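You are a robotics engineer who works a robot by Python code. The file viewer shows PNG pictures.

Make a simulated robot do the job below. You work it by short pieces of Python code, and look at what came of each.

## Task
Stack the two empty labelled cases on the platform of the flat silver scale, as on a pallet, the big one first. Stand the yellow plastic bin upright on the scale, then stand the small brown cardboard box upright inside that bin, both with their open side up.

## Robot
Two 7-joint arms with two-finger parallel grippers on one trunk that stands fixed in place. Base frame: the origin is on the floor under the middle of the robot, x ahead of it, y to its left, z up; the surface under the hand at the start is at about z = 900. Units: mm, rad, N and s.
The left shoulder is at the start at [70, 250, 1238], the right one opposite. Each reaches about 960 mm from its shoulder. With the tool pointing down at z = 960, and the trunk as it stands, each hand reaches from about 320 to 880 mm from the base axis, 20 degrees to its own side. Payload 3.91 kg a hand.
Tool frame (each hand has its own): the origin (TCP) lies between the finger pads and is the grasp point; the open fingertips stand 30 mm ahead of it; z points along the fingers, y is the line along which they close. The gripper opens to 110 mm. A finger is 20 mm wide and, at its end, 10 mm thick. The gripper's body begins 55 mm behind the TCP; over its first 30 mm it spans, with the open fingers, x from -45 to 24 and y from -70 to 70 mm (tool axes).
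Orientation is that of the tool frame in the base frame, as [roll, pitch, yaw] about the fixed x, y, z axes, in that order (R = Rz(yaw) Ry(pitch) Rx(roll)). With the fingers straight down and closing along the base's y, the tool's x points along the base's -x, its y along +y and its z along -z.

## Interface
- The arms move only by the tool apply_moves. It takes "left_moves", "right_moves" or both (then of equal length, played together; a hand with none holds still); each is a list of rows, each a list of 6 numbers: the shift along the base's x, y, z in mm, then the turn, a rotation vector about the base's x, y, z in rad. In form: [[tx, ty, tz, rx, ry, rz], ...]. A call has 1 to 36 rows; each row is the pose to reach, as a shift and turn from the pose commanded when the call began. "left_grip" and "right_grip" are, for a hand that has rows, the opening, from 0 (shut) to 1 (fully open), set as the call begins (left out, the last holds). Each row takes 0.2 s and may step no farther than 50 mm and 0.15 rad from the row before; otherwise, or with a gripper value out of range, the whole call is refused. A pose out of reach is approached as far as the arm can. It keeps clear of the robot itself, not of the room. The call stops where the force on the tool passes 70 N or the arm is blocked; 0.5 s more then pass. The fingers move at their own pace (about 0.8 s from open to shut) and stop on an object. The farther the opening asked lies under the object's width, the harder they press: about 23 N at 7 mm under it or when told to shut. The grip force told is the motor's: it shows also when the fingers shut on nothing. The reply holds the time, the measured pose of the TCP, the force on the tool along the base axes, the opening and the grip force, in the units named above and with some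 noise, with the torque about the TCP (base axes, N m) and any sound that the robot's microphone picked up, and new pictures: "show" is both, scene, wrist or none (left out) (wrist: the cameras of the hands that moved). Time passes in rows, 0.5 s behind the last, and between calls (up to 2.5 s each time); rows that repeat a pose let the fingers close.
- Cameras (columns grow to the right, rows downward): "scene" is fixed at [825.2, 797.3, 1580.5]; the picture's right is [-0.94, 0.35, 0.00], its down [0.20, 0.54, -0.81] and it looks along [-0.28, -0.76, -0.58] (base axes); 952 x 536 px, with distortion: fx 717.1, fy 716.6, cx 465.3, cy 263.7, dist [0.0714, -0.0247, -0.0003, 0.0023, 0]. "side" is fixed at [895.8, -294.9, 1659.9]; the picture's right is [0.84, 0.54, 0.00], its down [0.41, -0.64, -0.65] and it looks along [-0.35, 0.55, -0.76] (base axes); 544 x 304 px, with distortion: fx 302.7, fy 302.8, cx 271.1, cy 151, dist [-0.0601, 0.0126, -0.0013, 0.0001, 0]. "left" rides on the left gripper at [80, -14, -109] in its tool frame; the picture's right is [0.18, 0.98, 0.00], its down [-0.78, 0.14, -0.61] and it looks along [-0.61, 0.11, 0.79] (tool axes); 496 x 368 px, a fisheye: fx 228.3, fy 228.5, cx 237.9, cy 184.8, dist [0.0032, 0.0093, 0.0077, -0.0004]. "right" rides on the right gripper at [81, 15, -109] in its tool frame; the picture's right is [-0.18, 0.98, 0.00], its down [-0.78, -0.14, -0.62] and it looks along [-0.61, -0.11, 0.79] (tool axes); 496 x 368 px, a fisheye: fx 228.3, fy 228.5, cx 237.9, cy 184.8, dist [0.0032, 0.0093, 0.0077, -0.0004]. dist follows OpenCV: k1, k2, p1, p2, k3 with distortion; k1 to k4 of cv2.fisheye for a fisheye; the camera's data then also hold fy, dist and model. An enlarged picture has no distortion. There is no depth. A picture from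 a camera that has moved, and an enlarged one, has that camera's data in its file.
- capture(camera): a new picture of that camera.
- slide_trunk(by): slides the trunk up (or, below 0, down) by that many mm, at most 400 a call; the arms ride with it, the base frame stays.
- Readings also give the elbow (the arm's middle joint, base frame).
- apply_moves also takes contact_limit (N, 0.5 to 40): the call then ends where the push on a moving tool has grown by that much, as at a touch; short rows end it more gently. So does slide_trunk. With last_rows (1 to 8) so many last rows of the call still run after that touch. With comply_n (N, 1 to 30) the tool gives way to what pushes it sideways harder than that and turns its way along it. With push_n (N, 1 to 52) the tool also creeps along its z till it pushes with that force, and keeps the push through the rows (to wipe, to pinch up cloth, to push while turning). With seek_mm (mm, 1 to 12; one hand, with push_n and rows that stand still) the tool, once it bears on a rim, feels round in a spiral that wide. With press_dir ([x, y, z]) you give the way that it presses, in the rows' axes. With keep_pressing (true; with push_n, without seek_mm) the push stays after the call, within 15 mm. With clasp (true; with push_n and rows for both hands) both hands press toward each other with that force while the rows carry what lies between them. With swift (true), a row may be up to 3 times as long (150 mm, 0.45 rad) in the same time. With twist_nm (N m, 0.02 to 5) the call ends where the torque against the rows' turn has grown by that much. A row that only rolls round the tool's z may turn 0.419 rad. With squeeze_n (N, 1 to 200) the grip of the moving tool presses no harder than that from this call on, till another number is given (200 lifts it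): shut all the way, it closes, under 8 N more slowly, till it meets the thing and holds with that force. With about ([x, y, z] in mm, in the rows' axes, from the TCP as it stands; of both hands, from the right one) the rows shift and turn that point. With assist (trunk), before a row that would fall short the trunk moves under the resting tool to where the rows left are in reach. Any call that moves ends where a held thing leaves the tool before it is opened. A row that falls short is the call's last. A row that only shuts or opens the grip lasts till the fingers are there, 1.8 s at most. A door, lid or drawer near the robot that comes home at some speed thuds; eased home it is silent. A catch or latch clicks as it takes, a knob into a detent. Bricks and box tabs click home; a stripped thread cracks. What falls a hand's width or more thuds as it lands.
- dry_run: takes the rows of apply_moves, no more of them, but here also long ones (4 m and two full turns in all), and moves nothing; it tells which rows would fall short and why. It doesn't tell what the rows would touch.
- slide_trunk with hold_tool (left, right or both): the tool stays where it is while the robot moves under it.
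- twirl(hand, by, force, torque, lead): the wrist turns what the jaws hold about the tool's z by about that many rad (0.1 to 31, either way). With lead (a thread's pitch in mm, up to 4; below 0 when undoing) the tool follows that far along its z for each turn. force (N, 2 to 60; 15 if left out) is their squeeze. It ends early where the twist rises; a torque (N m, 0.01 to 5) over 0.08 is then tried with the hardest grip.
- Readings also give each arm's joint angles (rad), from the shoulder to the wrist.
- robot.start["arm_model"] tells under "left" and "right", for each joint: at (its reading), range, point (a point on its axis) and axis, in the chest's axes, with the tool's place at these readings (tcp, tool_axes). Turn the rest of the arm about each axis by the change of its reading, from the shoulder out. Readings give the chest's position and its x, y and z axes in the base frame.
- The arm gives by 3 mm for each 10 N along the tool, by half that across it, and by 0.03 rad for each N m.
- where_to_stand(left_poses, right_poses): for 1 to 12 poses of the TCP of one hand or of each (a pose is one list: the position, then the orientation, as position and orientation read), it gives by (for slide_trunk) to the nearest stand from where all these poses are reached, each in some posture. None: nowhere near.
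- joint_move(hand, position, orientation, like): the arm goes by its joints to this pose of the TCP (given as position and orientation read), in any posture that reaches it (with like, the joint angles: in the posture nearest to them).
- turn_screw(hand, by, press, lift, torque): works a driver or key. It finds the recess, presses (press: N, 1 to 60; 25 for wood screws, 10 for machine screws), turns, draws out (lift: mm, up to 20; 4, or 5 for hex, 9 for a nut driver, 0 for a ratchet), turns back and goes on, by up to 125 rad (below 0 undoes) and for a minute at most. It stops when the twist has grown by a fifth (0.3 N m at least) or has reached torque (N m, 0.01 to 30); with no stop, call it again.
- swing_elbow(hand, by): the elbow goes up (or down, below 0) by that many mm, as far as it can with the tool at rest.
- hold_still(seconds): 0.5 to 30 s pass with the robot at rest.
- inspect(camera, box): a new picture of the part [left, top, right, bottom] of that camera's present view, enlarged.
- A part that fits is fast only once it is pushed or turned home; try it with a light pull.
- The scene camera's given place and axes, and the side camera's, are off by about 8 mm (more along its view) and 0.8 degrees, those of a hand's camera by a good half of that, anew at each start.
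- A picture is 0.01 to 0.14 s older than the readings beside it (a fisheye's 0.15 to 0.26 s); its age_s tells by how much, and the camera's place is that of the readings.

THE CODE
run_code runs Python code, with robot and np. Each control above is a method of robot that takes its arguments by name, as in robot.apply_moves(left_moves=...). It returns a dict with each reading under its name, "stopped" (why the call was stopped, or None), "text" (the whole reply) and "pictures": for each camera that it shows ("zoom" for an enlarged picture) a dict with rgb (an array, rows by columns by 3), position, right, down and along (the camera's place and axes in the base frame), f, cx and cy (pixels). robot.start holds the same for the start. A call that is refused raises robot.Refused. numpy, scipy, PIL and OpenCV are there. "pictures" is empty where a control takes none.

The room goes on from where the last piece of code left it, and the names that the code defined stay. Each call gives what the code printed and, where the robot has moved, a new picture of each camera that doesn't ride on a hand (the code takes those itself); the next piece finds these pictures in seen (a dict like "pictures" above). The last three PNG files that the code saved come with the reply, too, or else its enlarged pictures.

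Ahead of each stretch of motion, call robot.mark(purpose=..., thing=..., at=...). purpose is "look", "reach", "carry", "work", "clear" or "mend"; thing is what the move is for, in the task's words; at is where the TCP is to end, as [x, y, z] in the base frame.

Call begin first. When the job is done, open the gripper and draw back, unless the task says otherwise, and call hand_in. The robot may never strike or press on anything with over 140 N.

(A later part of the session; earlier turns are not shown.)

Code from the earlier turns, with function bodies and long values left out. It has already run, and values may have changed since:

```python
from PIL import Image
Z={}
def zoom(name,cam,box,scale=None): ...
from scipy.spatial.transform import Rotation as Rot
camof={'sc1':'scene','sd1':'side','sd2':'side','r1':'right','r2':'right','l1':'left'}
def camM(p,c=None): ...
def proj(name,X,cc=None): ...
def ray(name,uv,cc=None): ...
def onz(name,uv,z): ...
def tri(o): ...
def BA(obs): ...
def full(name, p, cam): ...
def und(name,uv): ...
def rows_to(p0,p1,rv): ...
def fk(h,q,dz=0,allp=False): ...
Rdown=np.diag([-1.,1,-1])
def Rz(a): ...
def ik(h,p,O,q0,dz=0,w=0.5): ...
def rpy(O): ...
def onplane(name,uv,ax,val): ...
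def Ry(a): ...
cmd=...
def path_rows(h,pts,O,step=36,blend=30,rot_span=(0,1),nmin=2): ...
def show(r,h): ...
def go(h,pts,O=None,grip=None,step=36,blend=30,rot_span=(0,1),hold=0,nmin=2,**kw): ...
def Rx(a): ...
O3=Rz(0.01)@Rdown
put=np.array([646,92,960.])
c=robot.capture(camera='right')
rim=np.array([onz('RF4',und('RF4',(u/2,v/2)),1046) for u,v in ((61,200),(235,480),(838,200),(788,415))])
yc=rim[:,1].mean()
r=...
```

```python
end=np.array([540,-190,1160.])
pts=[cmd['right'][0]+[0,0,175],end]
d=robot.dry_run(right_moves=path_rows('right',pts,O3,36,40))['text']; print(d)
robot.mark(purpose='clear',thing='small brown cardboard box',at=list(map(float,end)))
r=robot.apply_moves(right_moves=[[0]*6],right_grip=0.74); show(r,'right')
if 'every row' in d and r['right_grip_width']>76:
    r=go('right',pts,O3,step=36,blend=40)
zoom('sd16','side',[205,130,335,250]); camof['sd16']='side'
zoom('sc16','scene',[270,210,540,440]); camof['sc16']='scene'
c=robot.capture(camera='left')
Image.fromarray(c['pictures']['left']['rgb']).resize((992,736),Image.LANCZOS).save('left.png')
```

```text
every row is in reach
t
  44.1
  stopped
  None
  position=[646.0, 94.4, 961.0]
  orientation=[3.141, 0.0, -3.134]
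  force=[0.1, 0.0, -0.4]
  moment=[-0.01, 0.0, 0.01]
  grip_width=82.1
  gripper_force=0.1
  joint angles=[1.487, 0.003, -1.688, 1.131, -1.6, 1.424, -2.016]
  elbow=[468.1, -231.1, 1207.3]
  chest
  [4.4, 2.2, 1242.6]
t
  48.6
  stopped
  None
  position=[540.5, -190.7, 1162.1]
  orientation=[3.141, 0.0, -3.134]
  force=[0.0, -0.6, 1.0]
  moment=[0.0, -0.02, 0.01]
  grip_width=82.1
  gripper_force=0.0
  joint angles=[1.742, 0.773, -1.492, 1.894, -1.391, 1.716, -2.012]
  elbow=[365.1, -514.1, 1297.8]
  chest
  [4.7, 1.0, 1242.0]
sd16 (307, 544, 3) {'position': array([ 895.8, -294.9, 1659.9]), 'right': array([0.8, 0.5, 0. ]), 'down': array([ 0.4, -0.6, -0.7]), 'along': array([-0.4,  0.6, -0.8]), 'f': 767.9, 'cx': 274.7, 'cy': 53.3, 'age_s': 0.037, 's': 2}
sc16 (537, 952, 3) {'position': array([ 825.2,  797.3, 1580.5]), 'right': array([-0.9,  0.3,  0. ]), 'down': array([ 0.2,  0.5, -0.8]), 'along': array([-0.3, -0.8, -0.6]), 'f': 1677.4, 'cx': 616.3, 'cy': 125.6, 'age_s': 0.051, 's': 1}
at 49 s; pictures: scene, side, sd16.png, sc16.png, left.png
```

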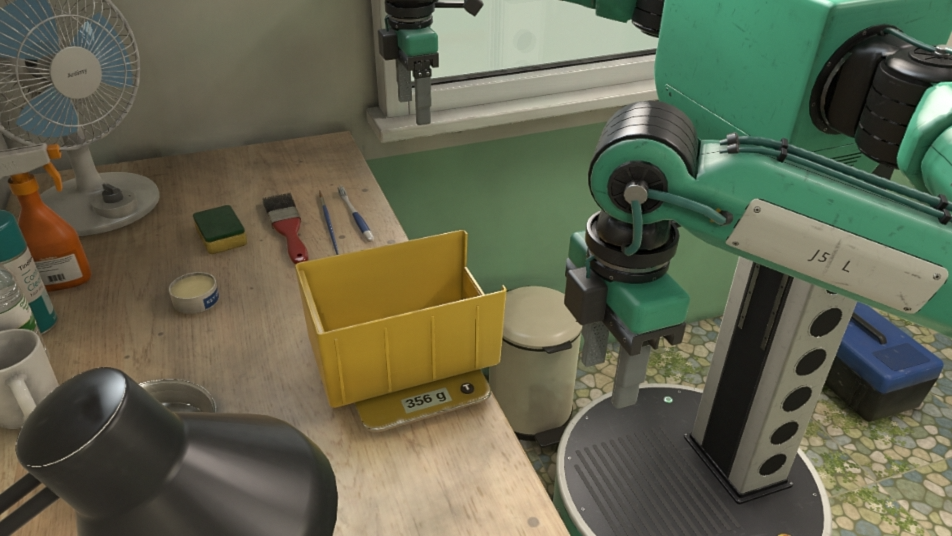

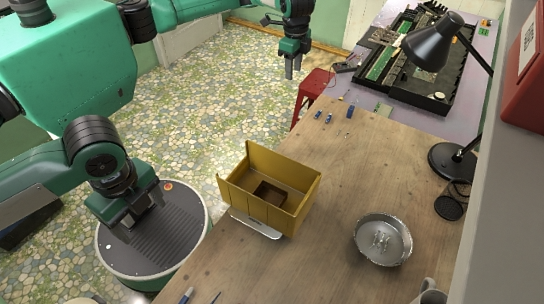

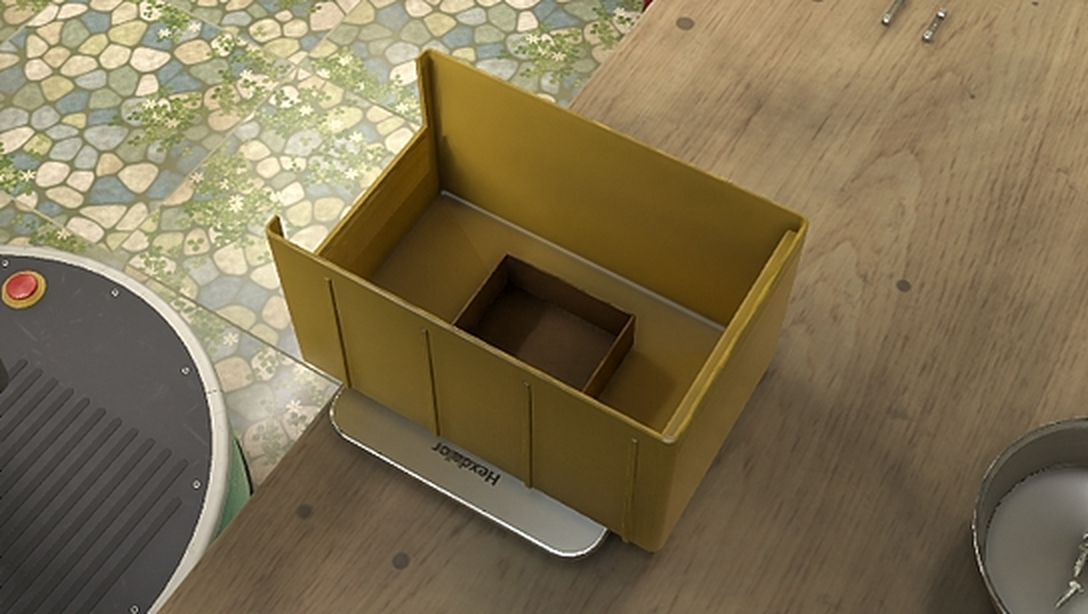

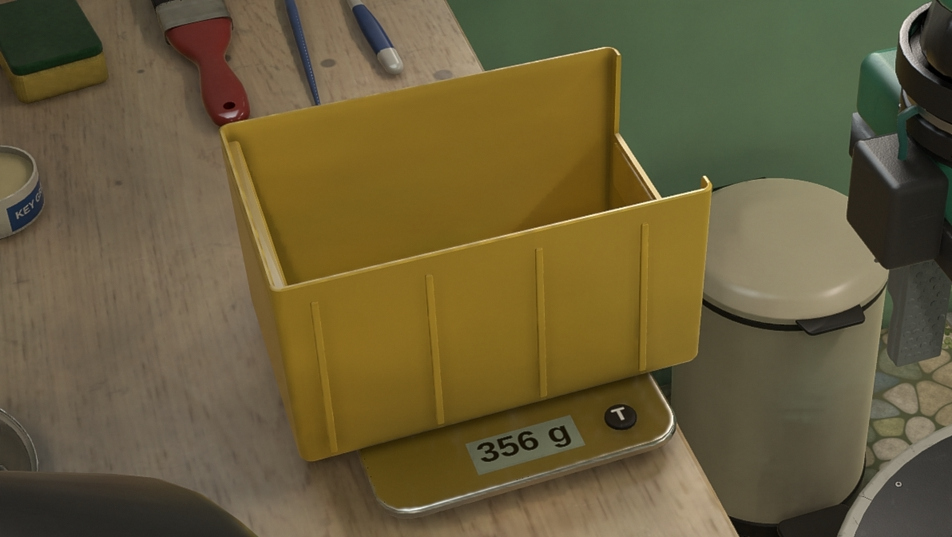

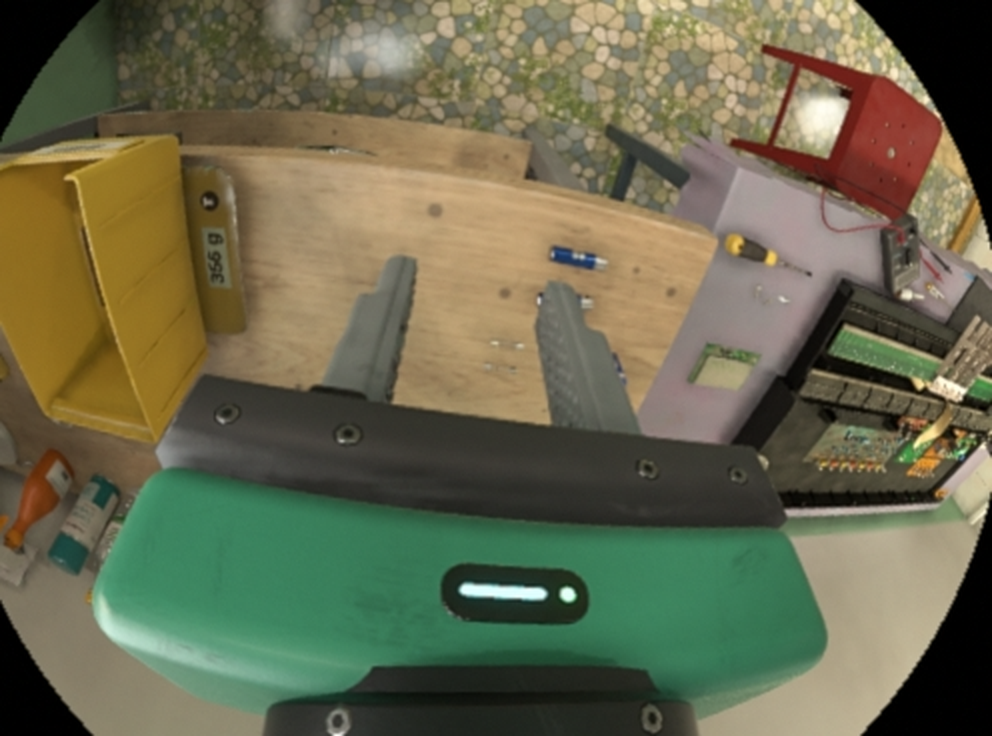

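Request:
hand_in()

```text
Handed in.
```

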